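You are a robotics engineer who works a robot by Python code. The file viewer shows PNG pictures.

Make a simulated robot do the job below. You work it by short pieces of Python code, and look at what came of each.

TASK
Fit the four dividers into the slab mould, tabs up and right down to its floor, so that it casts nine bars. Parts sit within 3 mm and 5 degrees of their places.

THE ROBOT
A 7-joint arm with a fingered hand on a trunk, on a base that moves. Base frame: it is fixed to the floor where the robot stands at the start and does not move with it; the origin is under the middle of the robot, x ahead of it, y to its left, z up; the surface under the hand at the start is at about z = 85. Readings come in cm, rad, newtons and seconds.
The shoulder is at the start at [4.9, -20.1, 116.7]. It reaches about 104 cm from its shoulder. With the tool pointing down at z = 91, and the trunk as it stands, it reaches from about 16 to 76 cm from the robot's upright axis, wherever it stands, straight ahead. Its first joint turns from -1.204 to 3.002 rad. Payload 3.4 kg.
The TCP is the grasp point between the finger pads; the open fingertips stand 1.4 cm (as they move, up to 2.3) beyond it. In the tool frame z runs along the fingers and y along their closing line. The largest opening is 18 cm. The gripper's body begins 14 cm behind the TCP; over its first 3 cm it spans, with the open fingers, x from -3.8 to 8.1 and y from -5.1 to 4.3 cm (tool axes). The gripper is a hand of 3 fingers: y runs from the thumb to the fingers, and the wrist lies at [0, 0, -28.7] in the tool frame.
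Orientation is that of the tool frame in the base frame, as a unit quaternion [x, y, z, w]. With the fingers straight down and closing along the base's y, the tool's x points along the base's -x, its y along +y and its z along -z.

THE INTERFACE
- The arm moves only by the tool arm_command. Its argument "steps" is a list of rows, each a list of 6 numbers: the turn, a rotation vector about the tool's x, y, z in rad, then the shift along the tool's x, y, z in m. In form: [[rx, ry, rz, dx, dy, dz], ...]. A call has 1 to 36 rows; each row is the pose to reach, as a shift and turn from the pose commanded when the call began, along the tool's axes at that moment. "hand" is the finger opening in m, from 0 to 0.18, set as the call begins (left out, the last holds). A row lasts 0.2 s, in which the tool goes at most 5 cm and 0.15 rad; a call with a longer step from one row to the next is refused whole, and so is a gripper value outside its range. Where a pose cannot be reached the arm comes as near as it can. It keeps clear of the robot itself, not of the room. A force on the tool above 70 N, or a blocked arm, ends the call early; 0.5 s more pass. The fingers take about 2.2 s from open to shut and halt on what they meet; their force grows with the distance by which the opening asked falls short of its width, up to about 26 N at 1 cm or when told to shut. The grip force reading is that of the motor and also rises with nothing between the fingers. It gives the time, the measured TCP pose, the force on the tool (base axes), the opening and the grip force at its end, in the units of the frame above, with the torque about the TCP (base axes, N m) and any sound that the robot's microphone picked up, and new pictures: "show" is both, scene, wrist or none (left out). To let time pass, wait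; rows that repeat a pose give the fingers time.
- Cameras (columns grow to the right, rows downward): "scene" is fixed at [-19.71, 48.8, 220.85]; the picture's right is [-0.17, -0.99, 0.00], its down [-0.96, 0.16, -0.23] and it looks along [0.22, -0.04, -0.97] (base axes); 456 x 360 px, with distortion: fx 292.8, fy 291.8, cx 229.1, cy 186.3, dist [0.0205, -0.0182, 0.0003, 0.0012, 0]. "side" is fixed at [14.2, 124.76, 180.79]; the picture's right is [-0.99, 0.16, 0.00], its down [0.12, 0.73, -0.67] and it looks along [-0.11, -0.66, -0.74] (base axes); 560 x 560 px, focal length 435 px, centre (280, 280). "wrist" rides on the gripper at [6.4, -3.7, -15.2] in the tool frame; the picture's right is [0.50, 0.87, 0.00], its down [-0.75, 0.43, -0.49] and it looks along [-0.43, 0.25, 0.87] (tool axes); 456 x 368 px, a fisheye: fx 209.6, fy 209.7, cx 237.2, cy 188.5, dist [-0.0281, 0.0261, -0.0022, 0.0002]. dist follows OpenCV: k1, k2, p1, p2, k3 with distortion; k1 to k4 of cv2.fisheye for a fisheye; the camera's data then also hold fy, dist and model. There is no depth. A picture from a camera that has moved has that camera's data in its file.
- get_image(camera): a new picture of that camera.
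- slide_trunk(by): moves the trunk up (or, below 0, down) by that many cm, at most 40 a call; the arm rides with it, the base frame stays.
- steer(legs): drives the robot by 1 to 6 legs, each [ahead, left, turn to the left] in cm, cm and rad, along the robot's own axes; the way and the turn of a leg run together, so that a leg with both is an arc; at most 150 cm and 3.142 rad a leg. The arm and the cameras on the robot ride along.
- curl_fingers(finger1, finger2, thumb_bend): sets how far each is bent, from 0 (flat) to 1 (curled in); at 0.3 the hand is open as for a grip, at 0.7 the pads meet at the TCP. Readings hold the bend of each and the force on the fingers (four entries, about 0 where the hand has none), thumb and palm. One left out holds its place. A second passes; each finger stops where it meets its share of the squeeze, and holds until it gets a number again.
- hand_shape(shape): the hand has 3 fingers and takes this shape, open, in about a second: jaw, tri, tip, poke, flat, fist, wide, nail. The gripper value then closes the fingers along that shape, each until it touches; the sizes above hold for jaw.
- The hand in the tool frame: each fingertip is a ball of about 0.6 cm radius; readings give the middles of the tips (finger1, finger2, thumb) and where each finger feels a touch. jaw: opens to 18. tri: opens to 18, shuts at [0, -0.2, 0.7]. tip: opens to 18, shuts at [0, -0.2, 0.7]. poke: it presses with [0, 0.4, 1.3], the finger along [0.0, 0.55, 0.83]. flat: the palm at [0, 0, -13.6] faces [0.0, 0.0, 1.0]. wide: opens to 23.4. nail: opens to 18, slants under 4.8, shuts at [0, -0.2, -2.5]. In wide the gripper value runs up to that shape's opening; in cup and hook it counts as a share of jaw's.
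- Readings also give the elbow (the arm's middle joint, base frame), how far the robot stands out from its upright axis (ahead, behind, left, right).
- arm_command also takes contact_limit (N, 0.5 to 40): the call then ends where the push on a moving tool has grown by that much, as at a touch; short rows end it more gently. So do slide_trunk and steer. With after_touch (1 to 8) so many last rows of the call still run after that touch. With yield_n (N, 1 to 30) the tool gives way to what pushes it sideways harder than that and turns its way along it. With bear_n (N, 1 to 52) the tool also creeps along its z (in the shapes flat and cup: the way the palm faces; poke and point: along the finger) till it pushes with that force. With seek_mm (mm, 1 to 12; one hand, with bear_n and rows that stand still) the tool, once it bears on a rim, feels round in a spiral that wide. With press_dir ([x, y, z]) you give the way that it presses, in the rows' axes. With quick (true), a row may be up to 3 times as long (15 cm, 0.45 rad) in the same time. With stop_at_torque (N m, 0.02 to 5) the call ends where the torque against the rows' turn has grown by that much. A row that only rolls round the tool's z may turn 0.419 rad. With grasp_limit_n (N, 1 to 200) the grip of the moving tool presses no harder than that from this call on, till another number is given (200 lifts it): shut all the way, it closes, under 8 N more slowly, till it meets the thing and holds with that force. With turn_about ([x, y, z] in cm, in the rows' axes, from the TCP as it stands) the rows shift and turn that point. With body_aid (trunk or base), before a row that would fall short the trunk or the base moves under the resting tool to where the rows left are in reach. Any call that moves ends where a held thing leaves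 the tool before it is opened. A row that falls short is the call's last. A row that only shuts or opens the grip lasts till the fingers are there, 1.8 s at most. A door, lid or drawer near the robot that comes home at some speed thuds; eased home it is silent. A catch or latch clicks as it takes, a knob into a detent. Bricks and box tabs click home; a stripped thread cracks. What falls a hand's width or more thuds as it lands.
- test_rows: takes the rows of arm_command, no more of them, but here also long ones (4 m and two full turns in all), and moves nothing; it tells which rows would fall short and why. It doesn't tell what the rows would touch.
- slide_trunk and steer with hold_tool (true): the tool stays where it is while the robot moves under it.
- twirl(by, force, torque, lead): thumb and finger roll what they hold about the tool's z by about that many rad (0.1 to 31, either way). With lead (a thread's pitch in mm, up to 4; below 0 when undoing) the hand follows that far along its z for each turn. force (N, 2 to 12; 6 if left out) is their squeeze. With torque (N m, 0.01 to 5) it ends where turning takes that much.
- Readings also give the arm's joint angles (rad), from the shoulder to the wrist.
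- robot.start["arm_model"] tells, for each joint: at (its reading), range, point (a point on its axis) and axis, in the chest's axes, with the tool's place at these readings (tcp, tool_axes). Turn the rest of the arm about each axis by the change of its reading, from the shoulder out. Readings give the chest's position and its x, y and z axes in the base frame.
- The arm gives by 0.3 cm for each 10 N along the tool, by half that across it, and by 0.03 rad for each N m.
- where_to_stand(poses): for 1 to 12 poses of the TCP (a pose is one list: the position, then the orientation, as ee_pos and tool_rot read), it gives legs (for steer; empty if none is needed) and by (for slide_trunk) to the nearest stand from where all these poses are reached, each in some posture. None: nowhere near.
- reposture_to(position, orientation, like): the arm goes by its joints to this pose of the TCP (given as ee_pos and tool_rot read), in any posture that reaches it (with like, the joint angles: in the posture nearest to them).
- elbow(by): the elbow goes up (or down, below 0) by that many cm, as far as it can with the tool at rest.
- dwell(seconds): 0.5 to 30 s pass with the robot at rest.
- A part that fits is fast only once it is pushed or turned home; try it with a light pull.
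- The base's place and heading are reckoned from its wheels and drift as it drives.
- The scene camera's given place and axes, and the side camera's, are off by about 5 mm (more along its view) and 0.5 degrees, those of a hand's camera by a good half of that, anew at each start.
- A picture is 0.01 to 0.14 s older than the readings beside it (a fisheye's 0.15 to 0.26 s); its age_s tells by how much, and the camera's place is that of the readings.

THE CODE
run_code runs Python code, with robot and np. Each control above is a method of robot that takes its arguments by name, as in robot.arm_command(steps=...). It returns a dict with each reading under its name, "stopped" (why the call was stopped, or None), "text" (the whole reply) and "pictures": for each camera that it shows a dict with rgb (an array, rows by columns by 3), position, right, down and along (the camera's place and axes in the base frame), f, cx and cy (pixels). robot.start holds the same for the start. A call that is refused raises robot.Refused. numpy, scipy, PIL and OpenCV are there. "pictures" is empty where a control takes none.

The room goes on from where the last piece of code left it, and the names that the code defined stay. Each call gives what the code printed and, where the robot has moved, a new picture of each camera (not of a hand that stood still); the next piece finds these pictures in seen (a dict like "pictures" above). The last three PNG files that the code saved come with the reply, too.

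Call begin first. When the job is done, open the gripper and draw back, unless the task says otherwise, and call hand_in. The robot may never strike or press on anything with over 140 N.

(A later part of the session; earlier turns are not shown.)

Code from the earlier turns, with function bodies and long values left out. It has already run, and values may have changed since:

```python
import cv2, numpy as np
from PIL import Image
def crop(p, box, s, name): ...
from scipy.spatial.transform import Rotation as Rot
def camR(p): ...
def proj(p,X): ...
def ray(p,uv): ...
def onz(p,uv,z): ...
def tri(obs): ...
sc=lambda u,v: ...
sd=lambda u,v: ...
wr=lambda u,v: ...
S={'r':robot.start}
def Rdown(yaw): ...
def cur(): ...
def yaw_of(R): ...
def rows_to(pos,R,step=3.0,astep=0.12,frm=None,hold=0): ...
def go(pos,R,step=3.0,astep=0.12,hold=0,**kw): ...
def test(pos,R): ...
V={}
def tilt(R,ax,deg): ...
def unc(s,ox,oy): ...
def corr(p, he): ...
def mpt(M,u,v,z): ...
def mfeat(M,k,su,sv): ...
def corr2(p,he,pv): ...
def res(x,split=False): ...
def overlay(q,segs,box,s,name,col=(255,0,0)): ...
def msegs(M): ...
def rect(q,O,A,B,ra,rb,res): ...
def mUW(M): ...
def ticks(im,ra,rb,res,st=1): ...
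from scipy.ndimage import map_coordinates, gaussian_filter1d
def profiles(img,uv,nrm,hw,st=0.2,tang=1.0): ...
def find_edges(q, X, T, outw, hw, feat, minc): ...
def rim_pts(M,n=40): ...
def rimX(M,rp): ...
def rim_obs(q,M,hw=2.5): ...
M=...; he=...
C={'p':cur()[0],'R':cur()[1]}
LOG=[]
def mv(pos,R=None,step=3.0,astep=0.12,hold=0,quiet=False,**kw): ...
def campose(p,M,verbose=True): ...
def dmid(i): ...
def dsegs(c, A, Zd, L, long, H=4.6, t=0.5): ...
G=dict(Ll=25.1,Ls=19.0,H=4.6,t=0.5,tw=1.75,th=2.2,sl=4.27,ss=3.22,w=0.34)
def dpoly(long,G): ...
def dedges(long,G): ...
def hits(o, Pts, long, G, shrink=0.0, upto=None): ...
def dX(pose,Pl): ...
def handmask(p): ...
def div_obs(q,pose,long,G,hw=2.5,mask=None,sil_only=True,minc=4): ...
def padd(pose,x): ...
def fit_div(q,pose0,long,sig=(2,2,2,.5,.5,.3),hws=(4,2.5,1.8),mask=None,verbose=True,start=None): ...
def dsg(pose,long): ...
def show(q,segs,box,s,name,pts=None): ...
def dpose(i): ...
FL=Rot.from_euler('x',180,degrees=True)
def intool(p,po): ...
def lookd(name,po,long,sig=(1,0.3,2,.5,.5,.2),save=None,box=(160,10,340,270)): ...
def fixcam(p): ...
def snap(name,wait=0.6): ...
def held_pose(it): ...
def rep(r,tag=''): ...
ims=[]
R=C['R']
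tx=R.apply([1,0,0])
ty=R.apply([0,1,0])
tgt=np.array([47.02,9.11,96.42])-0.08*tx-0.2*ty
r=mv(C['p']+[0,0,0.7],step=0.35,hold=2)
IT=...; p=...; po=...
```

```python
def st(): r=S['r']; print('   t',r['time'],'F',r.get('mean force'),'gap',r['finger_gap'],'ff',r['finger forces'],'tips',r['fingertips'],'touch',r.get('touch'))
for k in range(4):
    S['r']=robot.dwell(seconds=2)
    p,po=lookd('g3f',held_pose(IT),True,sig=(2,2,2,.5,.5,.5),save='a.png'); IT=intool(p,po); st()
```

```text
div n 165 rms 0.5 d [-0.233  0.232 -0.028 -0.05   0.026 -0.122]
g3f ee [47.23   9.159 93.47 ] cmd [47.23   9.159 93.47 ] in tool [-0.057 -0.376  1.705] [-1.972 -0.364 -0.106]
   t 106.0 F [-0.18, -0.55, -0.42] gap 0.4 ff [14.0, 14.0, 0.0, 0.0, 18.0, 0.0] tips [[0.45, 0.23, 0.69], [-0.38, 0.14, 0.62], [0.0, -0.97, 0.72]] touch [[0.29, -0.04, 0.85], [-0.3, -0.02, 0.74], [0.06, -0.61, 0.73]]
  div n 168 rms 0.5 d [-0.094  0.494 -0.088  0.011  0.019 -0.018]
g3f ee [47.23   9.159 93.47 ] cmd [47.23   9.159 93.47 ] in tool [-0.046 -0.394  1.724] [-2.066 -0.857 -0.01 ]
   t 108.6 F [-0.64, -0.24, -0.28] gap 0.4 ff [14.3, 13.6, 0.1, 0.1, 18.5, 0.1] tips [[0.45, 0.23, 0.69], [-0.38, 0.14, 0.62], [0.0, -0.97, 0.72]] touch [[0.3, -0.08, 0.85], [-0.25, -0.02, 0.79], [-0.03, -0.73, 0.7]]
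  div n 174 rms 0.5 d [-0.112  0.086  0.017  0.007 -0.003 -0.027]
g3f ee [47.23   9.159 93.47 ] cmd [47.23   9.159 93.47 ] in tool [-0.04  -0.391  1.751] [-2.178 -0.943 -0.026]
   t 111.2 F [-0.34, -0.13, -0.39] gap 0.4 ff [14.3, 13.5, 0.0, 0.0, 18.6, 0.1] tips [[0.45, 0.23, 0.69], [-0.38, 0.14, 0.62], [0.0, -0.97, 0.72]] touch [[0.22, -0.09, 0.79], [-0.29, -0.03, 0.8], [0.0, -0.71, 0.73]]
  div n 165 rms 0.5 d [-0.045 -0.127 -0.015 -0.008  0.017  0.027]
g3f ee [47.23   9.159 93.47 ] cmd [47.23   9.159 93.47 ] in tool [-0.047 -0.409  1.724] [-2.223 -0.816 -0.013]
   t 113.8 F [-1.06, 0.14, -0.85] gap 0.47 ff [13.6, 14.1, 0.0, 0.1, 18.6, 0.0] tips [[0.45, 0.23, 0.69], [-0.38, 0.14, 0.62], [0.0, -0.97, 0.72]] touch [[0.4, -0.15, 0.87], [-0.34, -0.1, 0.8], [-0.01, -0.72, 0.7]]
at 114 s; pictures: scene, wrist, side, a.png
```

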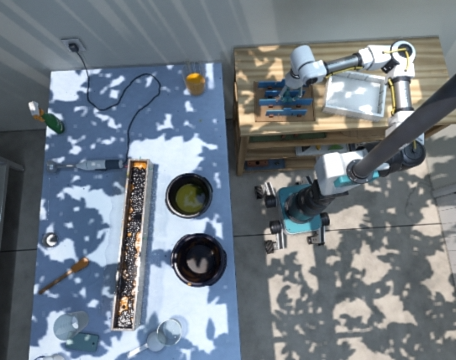

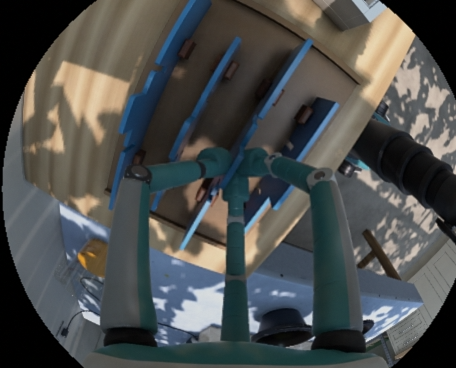

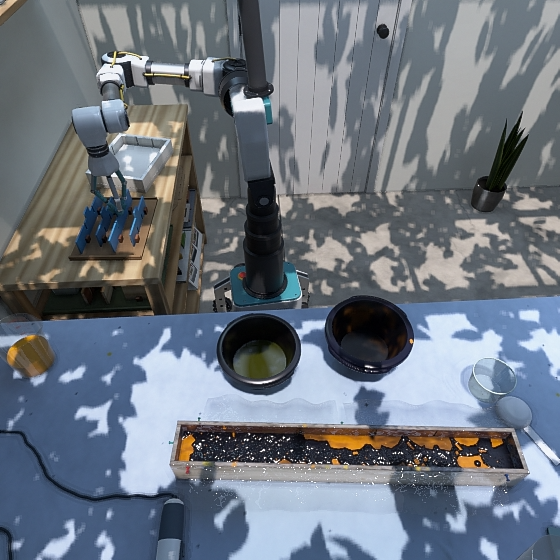

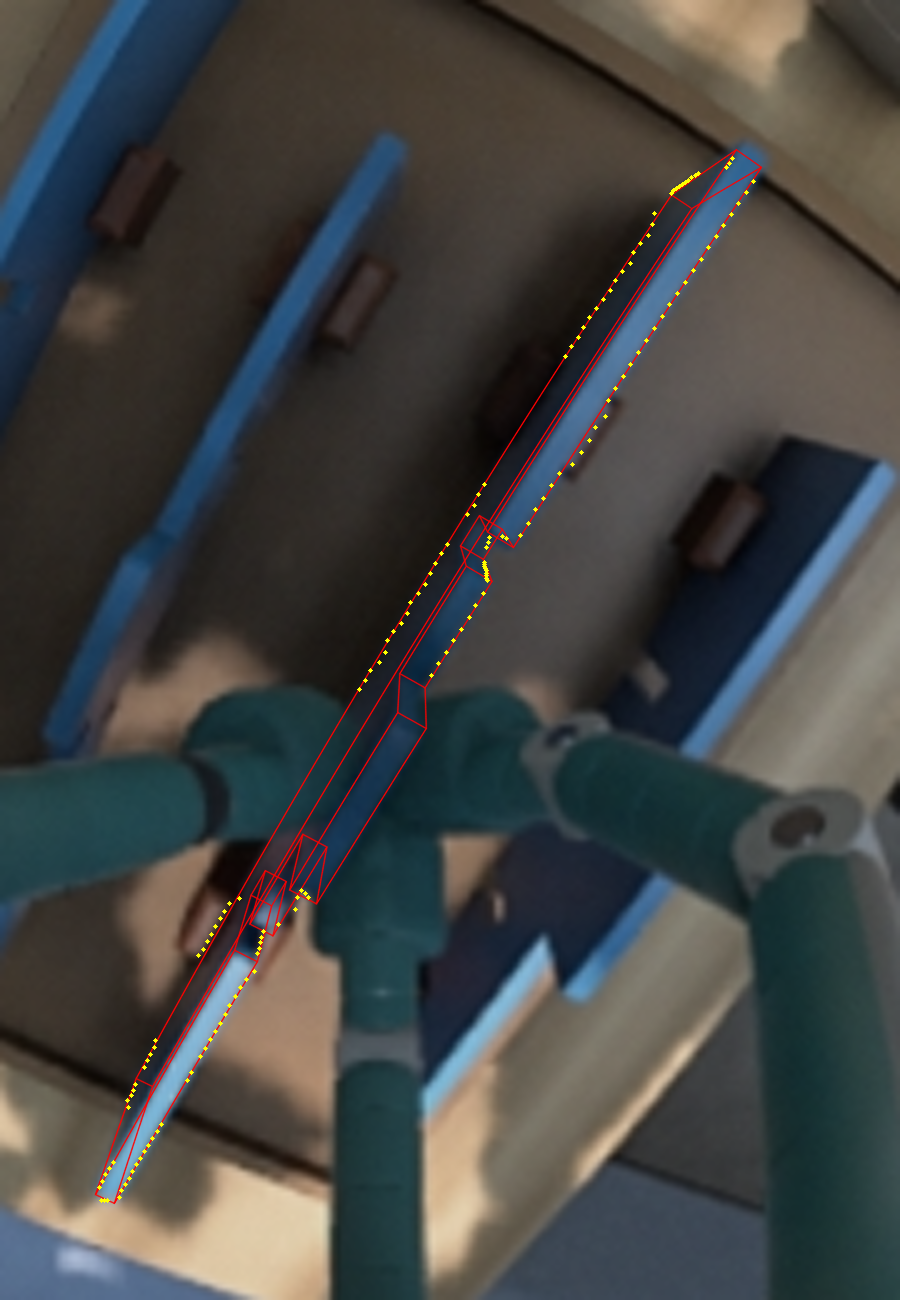

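```python
mv(C['p']+0.2*ty,quiet=True)
for k in range(4):
    r=mv(C['p']+[0,0,0.6],step=0.3,quiet=True)
    if r['stopped']: break
    p,po=lookd('g3f',held_pose(IT),True,sig=(2,2,2,.5,.5,.5),save='a.png'); IT=intool(p,po); st()
    if IT[0][2]>2.0: break
```

```text
div n 153 rms 0.5 d [ 1.758 -0.24  -0.142  0.01   0.072  0.077]
g3f ee [47.032  9.189 94.07 ] cmd [47.032  9.189 94.07 ] in tool [-0.036 -0.483  1.65 ] [-0.467 -0.574  0.136]
   t 115.7 F [-0.15, 0.26, -0.54] gap 0.46 ff [14.7, 14.2, 0.1, 0.0, 15.3, 0.0] tips [[0.39, 0.26, 0.71], [-0.4, 0.29, 0.65], [0.03, -0.94, 0.68]] touch [[0.17, 0.1, 0.71], [-0.14, 0.09, 0.68], [0.08, -0.6, 0.69]]
  div n 173 rms 0.36 d [-0.335 -0.294  0.436  0.023 -0.141  0.053]
g3f ee [47.032  9.189 94.67 ] cmd [47.032  9.189 94.67 ] in tool [-0.014 -0.343  1.596] [-0.799 -0.282 -0.302]
   t 117.0 F [0.04, 0.18, -0.46] gap 0.42 ff [0.1, 0.0, 0.0, 0.0, 14.8, 0.1] tips [[0.39, 0.26, 0.71], [-0.39, 0.29, 0.75], [0.03, -0.94, 0.68]] touch [None, None, [-0.12, -0.63, 0.68]]
  div n 188 rms 0.3 d [ 0.028  0.016 -0.017  0.022  0.004  0.006]
g3f ee [47.032  9.189 95.27 ] cmd [47.032  9.189 95.27 ] in tool [ 0.008 -0.347  1.591] [-0.771 -0.298 -0.285]
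   t 118.4 F [0.02, -0.17, -1.01] gap 0.42 ff [0.0, 0.1, 0.1, 0.0, 14.8, 0.0] tips [[0.39, 0.26, 0.71], [-0.39, 0.29, 0.75], [0.03, -0.94, 0.68]] touch [None, None, [-0.01, -0.6, 0.69]]
  div n 197 rms 0.34 d [-0.005 -0.375  0.067 -0.02  -0.011 -0.07 ]
g3f ee [47.032  9.189 95.87 ] cmd [47.032  9.189 95.87 ] in tool [-0.012 -0.335  1.66 ] [-0.775  0.077 -0.354]
   t 119.7 F [0.17, -0.06, -0.45] gap 0.42 ff [0.0, 0.0, 0.0, 0.0, 15.0, 0.1] tips [[0.39, 0.26, 0.71], [-0.39, 0.29, 0.75], [0.03, -0.94, 0.68]] touch [None, None, [-0.04, -0.6, 0.82]]
at 120 s; pictures: scene, wrist, side, a.png
```

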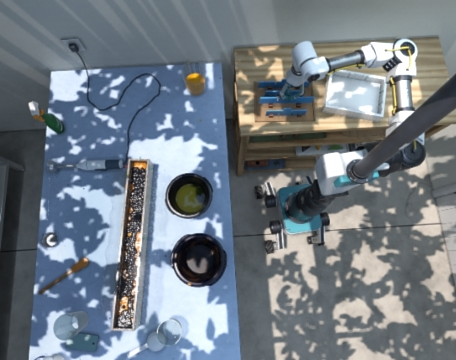

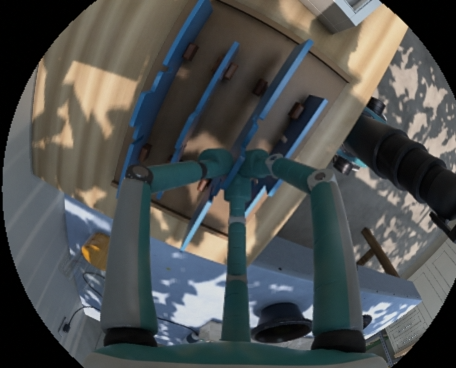

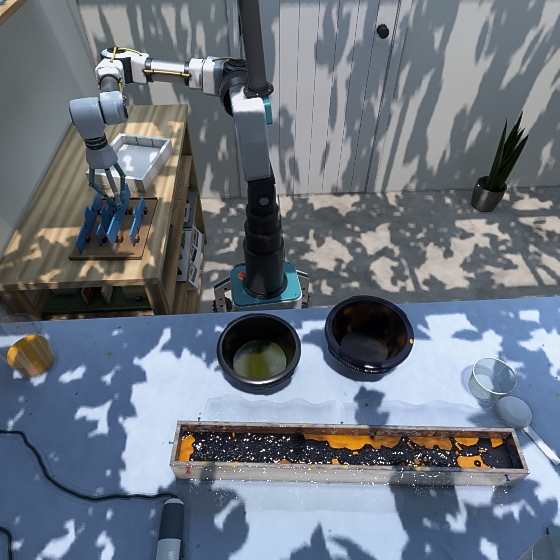

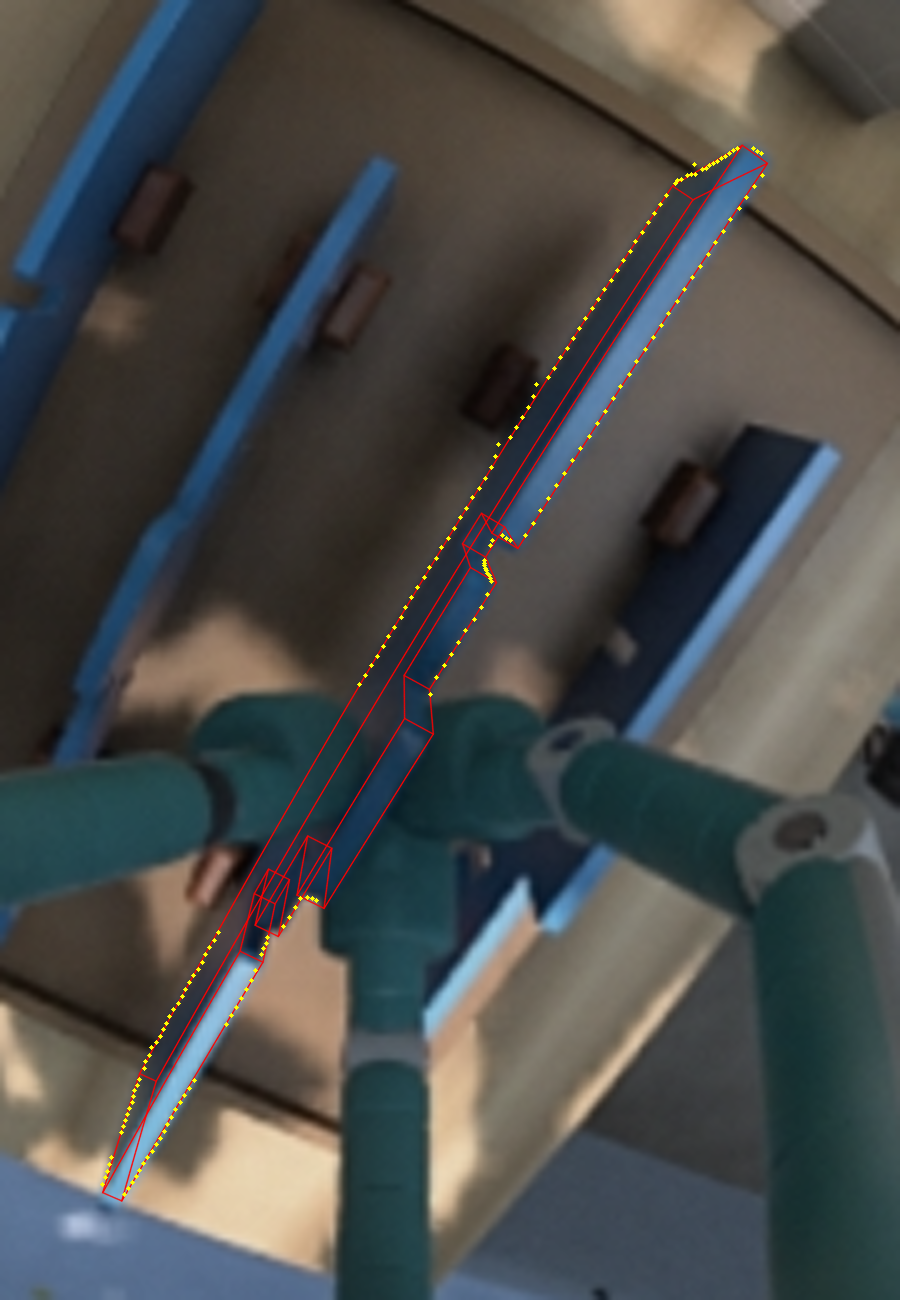

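```python
mv(C['p']+[0,0,-1.0],step=0.3,quiet=True)
S['r']=robot.dwell(seconds=4)
p,po=lookd('g3f',held_pose(IT),True,sig=(2,2,2,.5,.5,.5)); IT=intool(p,po); st()
rows=[[0,0,0,0,0,z] for z in (-0.01,-0.02,-0.02,-0.01,0,0,-0.01,-0.02,-0.02,-0.01,0,0)]
r=rep(robot.arm_command(steps=rows)); print(r['text'])
if r['stopped']: C['p'],C['R']=cur()
p,po=lookd('g3f',held_pose(IT),True,sig=(2,2,2,.5,.5,.5),save='a.png'); IT=intool(p,po); st()
```

```text
div n 181 rms 0.36 d [ 0.065  0.439 -0.09   0.018  0.011  0.068]
g3f ee [47.032  9.189 94.87 ] cmd [47.032  9.189 94.87 ] in tool [ 0.005 -0.347  1.592] [-0.712 -0.362 -0.262]
   t 125.4 F [-0.15, -0.04, -0.63] gap 0.42 ff [0.0, 0.0, 0.0, 0.0, 14.9, 0.0] tips [[0.39, 0.26, 0.71], [-0.39, 0.29, 0.75], [0.03, -0.94, 0.68]] touch [None, None, [0.02, -0.66, 0.72]]
 t 128.2 pos [46.97  9.29 94.9 ] F [0.0, -0.6, -0.4] T [0.02, 0.04, 0.0] gap 0.42 gf 13.7 ff [0.0, 0.0, 0.1, 0.1, 14.9, 0.0] stop None []
time: 128.2
ee_pos: [46.97, 9.29, 94.9]
tool_rot: [-0.652, 0.758, 0.001, 0.0]
contact_force: [0.0, -0.6, -0.4]
wrist_torque: [0.02, 0.04, 0.0]
finger_gap: 0.42
gripper_force: 13.7
shape: jaw
bend: [0.7, 0.7, 0.68]
finger forces: [0.0, 0.0, 0.1, 0.1, 14.9, 0.0]
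fingertips: [[0.39, 0.26, 0.71], [-0.39, 0.29, 0.75], [0.03, -0.94, 0.68]]
touch: [-, -, [-0.07, -0.6, 0.66]]
joint angles: [1.724, 0.264, -1.506, 1.981, 1.67, -1.62, -1.271]
elbow: [42.16, -26.98, 121.79]
joints allow a turn about the tool's z of: [4.887, -1.571]
trunk travel left (down, up): [-29.4, 24.8]
robot x, y, heading: [0.09, 0.15, -0.0]
stands out: [53.6, 25.6, 23.8, 33.4]
chest position: [2.63, -0.16, 118.87]
chest axes: [[0.9968, 0.0002, -0.0799], [0.0, 1.0, 0.0021], [0.0799, -0.0021, 0.9968]]
  div n 184 rms 0.32 d [-0.032 -0.144  0.055 -0.025  0.002  0.007]
g3f ee [47.032  9.189 94.87 ] cmd [47.032  9.189 94.87 ] in tool [-0.02  -0.349  1.585] [-0.743 -0.218 -0.318]
   t 128.8 F [-0.18, -0.13, -0.85] gap 0.42 ff [0.0, 0.1, 0.1, 0.0, 15.0, 0.0] tips [[0.39, 0.26, 0.71], [-0.39, 0.29, 0.75], [0.03, -0.94, 0.68]] touch [None, None, [0.0, -0.59, 0.73]]
at 129 s; pictures: scene, wrist, side, a.png
```

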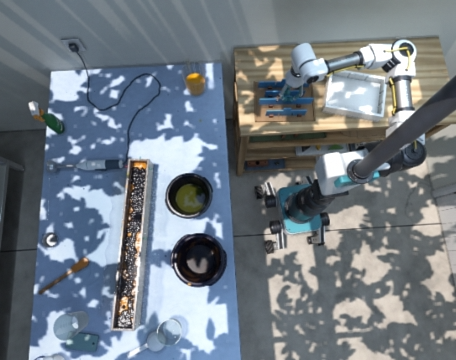

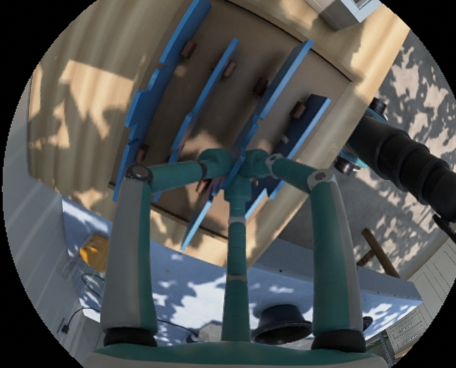

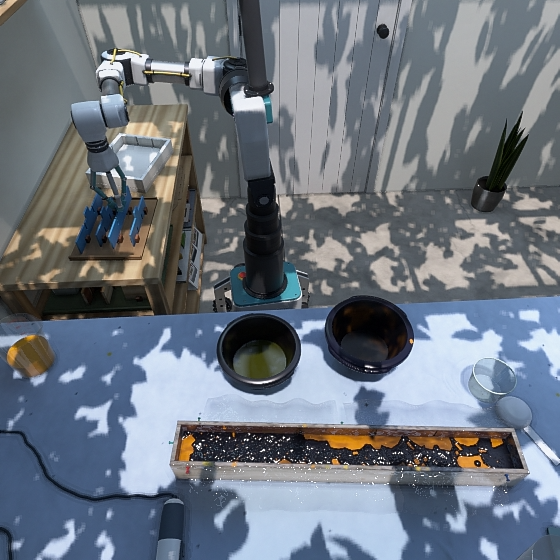

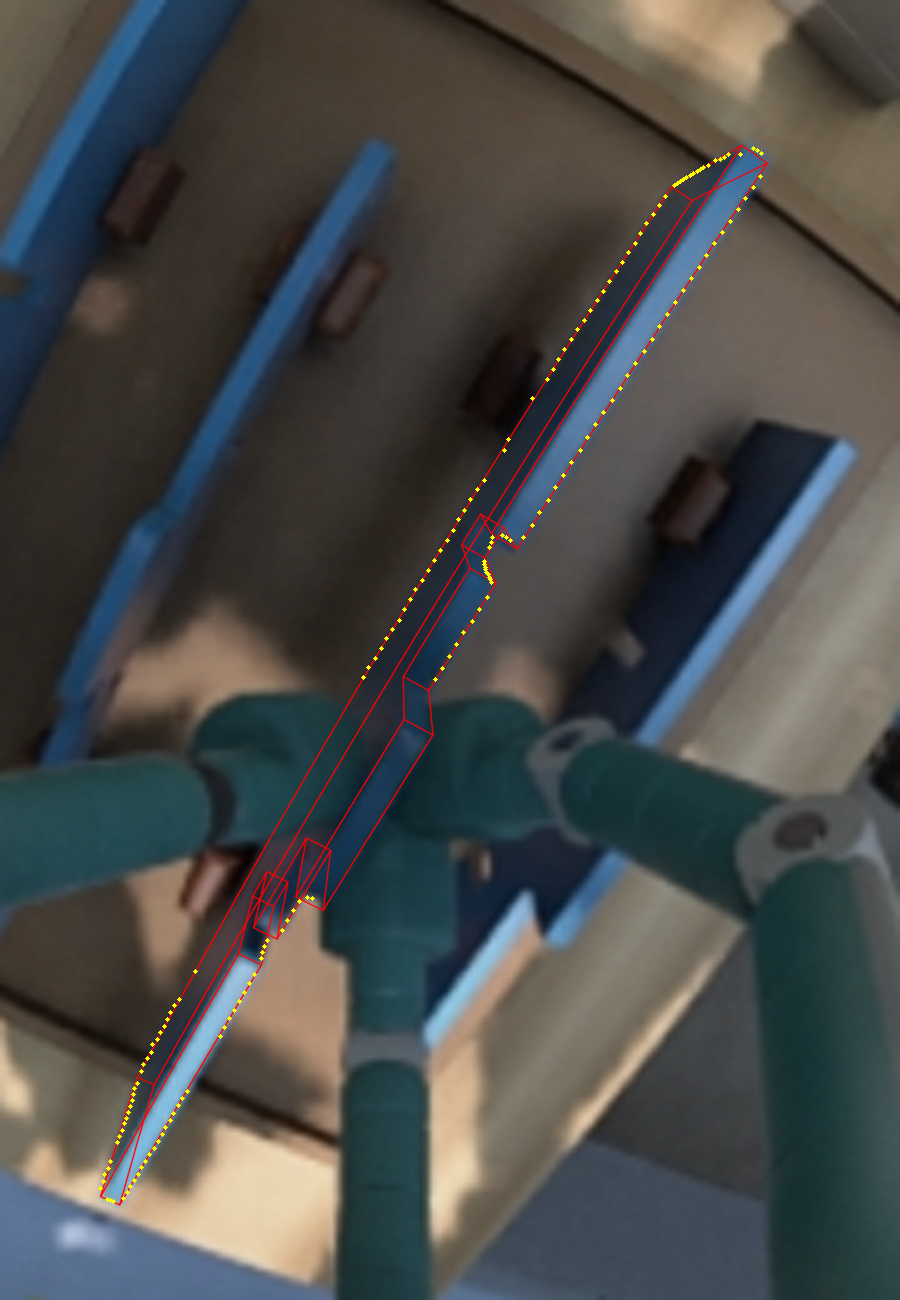

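```python
for z in (98,101):
    r=mv([C['p'][0],C['p'][1],z],step=0.4)
    if r['stopped']: break
    p,po=lookd('g3f',held_pose(IT),True,sig=(2,2,2,.5,.5,.5),save='a.png'); IT=intool(p,po); st()
```

```text
t 130.8 pos [46.97  9.18 98.09] F [-0.2, -0.4, -0.1] T [-0.02, 0.0, 0.05] gap 0.42 gf 14.6 ff [0.0, 0.0, 0.0, 0.1, 14.9, 0.0] stop None []
  div n 207 rms 0.34 d [-0.012  0.244 -0.009  0.014  0.002  0.009]
g3f ee [47.032  9.189 98.   ] cmd [47.032  9.189 98.   ] in tool [-0.005 -0.352  1.576] [-0.756 -0.462 -0.307]
   t 131.4 F [-0.09, 0.22, -0.54] gap 0.42 ff [0.0, 0.0, 0.0, 0.0, 15.0, 0.1] tips [[0.39, 0.26, 0.71], [-0.39, 0.29, 0.75], [0.03, -0.94, 0.68]] touch [None, None, [-0.02, -0.58, 0.71]]
 t 133.3 pos [ 46.91   9.1  101.06] F [-0.7, 0.1, -1.2] T [0.02, 0.0, 0.02] gap 0.42 gf 14.0 ff [0.0, 0.0, 0.0, 0.0, 14.9, 0.0] stop None []
  div n 203 rms 0.32 d [ 0.091 -0.39   0.031 -0.014 -0.019 -0.123]
g3f ee [ 47.032   9.189 101.   ] cmd [ 47.032   9.189 101.   ] in tool [-0.02  -0.331  1.698] [-0.664 -0.073 -0.34 ]
   t 133.9 F [-0.01, 0.05, -0.58] gap 0.42 ff [0.0, 0.0, 0.0, 0.0, 14.9, 0.1] tips [[0.39, 0.26, 0.71], [-0.39, 0.29, 0.75], [0.03, -0.94, 0.68]] touch [None, None, [-0.01, -0.65, 0.69]]
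at 134 s; pictures: scene, wrist, side, a.png
```

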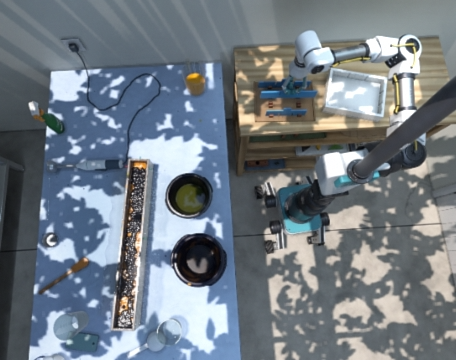

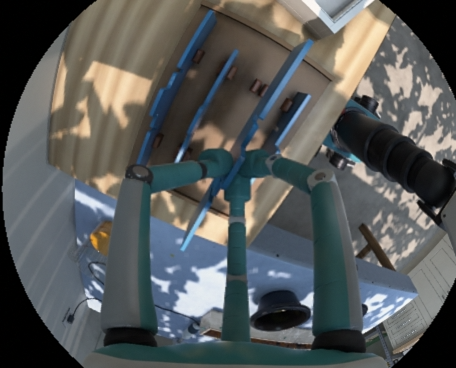

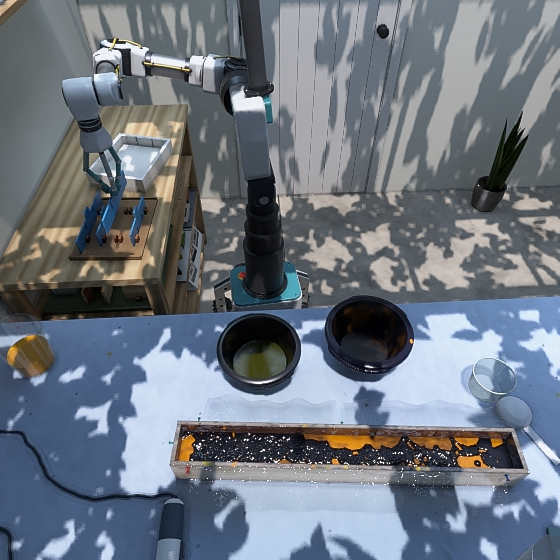

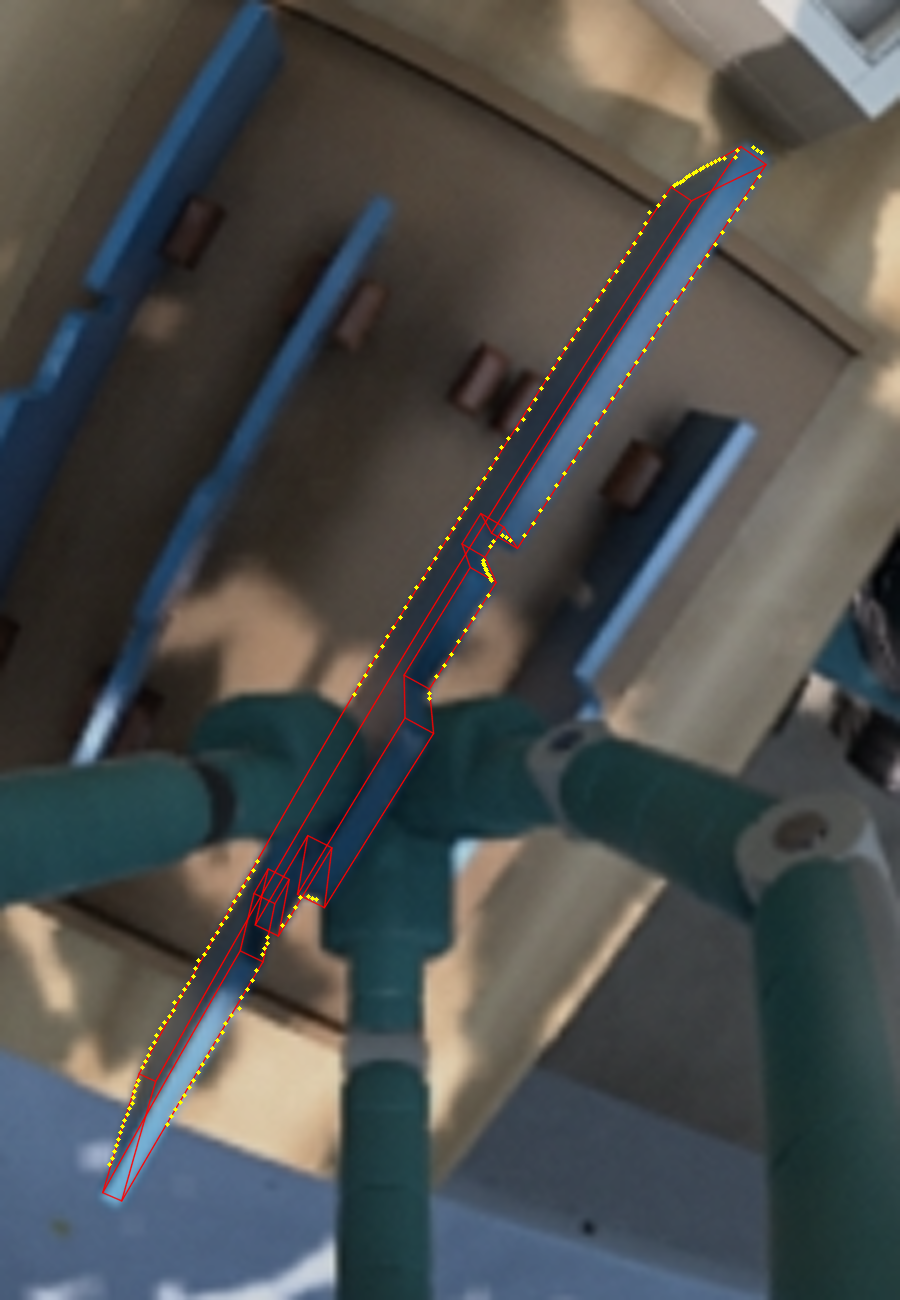

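```python
R=Rdown(90+M['th']); ty=R.apply([0,1,0]); g=mpt(M,0,-3.23,101)+0.37*ty
rows=rows_to(g,R,5,0.15,frm=(C['p'],C['R']))+rows_to(g+[0,0,-9],R,50,1,frm=(C['p'],C['R']))
print(robot.test_rows(steps=rows)['text'])
r=mv(g,R,step=1.1,astep=0.03)
if not r['stopped']:
    r=mv(g+[0,0,-2.3],step=0.4)
    p,po=lookd('i3a',held_pose(IT),True,sig=(2,2,2,.5,.5,.5)); IT=intool(p,po); st()
    pv=campose(p,M)
    crop(p,(120,0,400,290),5,'a.png')
```

```text
every row is in reach
fingertips at the last pose, as now bent (base frame): [[42.7, -24.8, 91.3], [43.0, -24.1, 91.3], [44.0, -24.9, 91.3]]
 t 140.5 pos [ 43.07 -24.61 101.03] F [-1.0, 0.5, -0.6] T [0.05, -0.03, 0.02] gap 0.42 gf 14.2 ff [0.0, 0.1, 0.0, 0.0, 14.8, 0.0] stop None []
 t 142.0 pos [ 43.17 -24.44  98.83] F [0.1, 0.5, -0.1] T [0.03, -0.01, -0.04] gap 0.42 gf 14.1 ff [0.1, 0.1, 0.0, 0.1, 14.8, 0.1] stop None []
  div n 196 rms 0.36 d [ 0.279 -1.222  0.266 -0.149 -0.06  -0.353]
i3a ee [ 43.18  -24.459  98.7  ] cmd [ 43.18  -24.459  98.7  ] in tool [-0.169 -0.266  2.05 ] [-0.38   1.147 -0.612]
   t 142.6 F [-0.04, -0.14, -0.38] gap 0.42 ff [0.0, 0.0, 0.1, 0.1, 14.7, 0.0] tips [[0.39, 0.26, 0.71], [-0.39, 0.29, 0.75], [0.03, -0.94, 0.68]] touch [None, None, [0.03, -0.6, 0.68]]
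  n 95 rms 0.37 cam-meas [ 0.127 -0.254  0.016  0.144 -0.211  0.025] meas-cmd [0. 0. 0.] [0. 0. 0.]
at 143 s; pictures: scene, wrist, side, a.png
```

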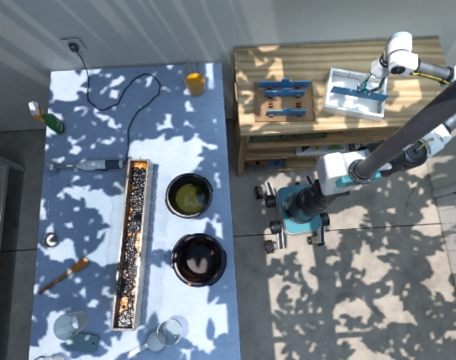

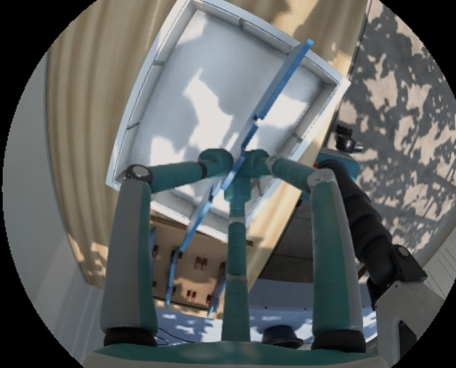

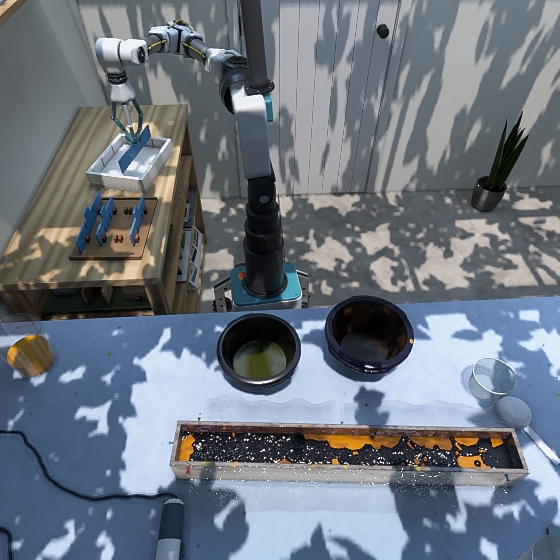

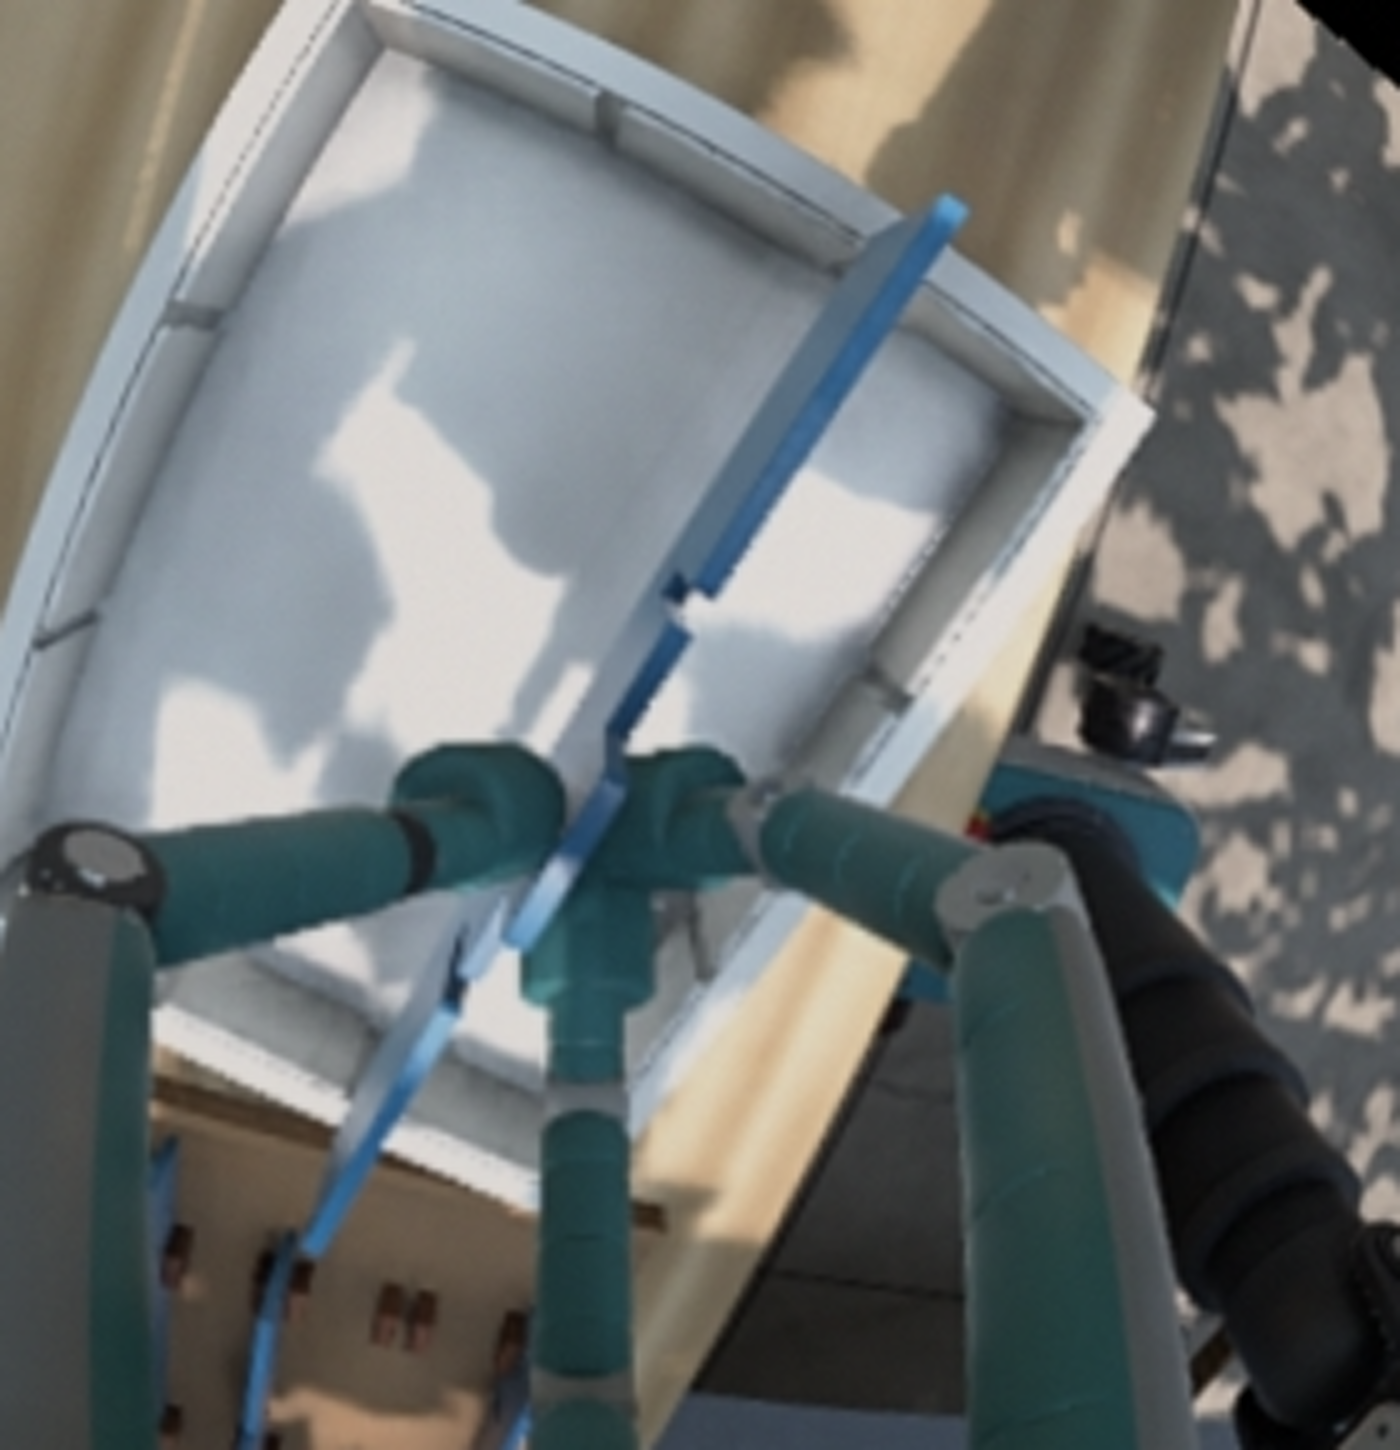

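```python
GAM=[1.0]
def profiles(img,uv,nrm,hw,st=0.2,tang=1.0):
    t=np.arange(-hw,hw+1e-6,st); tg=np.c_[-nrm[:,1],nrm[:,0]]; acc=0
    im=255*(img/255.)**GAM[0]
    for k in (-tang,0,tang):
        pts=uv[:,None,:]+t[None,:,None]*nrm[:,None,:]+k*tg[:,None,:]
        acc=acc+np.stack([map_coordinates(im[...,c],[pts[...,1],pts[...,0]],order=3,mode='nearest') for c in range(3)],-1)
    return t,acc/3
IT3=(np.array([-0.01,-0.345,1.6]),np.array([-0.74,-0.25,-0.31]))
def hp(p,it): return (p['ee'][0]+p['ee'][1].apply(it[0]),p['ee'][1]*Rot.from_rotvec(np.radians(it[1]))*FL)
ims=[]
for n in ('g3f','i3a'):
    q=corr(V[n],he); sg=dsg(hp(V[n],IT3),True)
    ims.append(np.vstack([overlay(q,sg,(275,32,325,82),14,None),overlay(q,sg,(170,205,220,255),14,None)]))
Image.fromarray(np.hstack(ims)).save('a.png')
# edge profile of the top face's outer edge at several places, in both pictures
for gam in (1.0,2.2):
    GAM[0]=gam
    for n in ('g3f','i3a'):
        q=corr(V[n],he); pose=hp(V[n],IT3); k,f,e,nn=div_obs(q,pose,True,G,2.0,handmask(V[n]),minc=2); E=dedges(True,G)
        Pl=E[k,0]*(1-f[:,None])+E[k,1]*f[:,None]; r_=((e-proj(q,dX(pose,Pl)))*nn).sum(1)
        print(gam,n,[(int(j),int((k==j).sum()),round(float(np.median(r_[k==j])),2)) for j in np.unique(k) if (k==j).sum()>2])
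GAM[0]=1.0
print([(j,E[j].tolist()) for j in np.unique(k) if (k==j).sum()>2])
```

```text
1.0 g3f [(0, 15, -0.16), (4, 19, 0.13), (7, 4, -0.06), (16, 4, -0.17), (23, 3, -1.02), (28, 8, -0.05), (31, 9, -0.73), (40, 31, -0.12), (41, 3, -0.66), (42, 17, -0.05), (44, 3, 0.98), (45, 83, 0.05)]
1.0 i3a [(0, 12, -0.39), (4, 31, 0.08), (7, 4, -0.43), (16, 4, -0.06), (23, 3, -0.92), (28, 8, -0.27), (31, 9, -1.38), (34, 3, -0.66), (40, 31, -0.11), (41, 3, 0.86), (42, 16, 0.05), (44, 3, 0.85), (45, 71, 0.14)]
2.2 g3f [(0, 12, 0.05), (4, 31, -0.09), (5, 3, 0.33), (7, 4, 0.3), (16, 4, 0.16), (23, 3, -0.7), (28, 8, 0.23), (31, 9, -0.5), (40, 31, -0.26), (41, 3, -0.7), (42, 16, 0.07), (44, 3, 0.74), (45, 81, 0.19)]
2.2 i3a [(0, 11, -0.14), (4, 31, -0.01), (5, 3, 0.37), (7, 4, 0.08), (16, 4, 0.02), (23, 3, -0.79), (28, 8, 0.04), (31, 9, -1.06), (34, 3, -0.21), (40, 31, 0.02), (41, 3, 1.16), (42, 17, 0.1), (44, 3, 0.68), (45, 75, 0.23)]
[(np.int64(0), [[-12.55, 0.25, -4.6], [-12.55, 0.25, 0.0]]), (np.int64(4), [[-12.55, -0.25, 0.0], [-4.609999999999999, -0.25, 0.0]]), (np.int64(5), [[-12.55, -0.25, 0.0], [-12.55, 0.25, 0.0]]), (np.int64(7), [[-4.609999999999999, -0.25, 0.0], [-4.609999999999999, -0.25, -2.3]]), (np.int64(16), [[-3.9299999999999997, -0.25, 0.0], [-1.75, -0.25, 0.0]]), (np.int64(23), [[-1.75, -0.25, 2.2], [-1.75, 0.25, 2.2]]), (np.int64(28), [[1.75, -0.25, 0.0], [3.9299999999999997, -0.25, 0.0]]), (np.int64(31), [[3.9299999999999997, -0.25, 0.0], [3.9299999999999997, -0.25, -2.3]]), (np.int64(34), [[3.9299999999999997, -0.25, -2.3], [4.609999999999999, -0.25, -2.3]]), (np.int64(40), [[4.609999999999999, -0.25, 0.0], [12.55, -0.25, 0.0]]), (np.int64(41), [[4.609999999999999, -0.25, 0.0], [4.609999999999999, 0.25, 0.0]]), (np.int64(42), [[12.55, 0.25, 0.0], [12.55, 0.25, -4.6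]]), (np.int64(44), [[12.55, -0.25, 0.0], [12.55, 0.25, 0.0]]), (np.int64(45), [[12.55, 0.25, -4.6], [-12.55, 0.25, -4.6]])]
at 143 s; pictures: a.png
```

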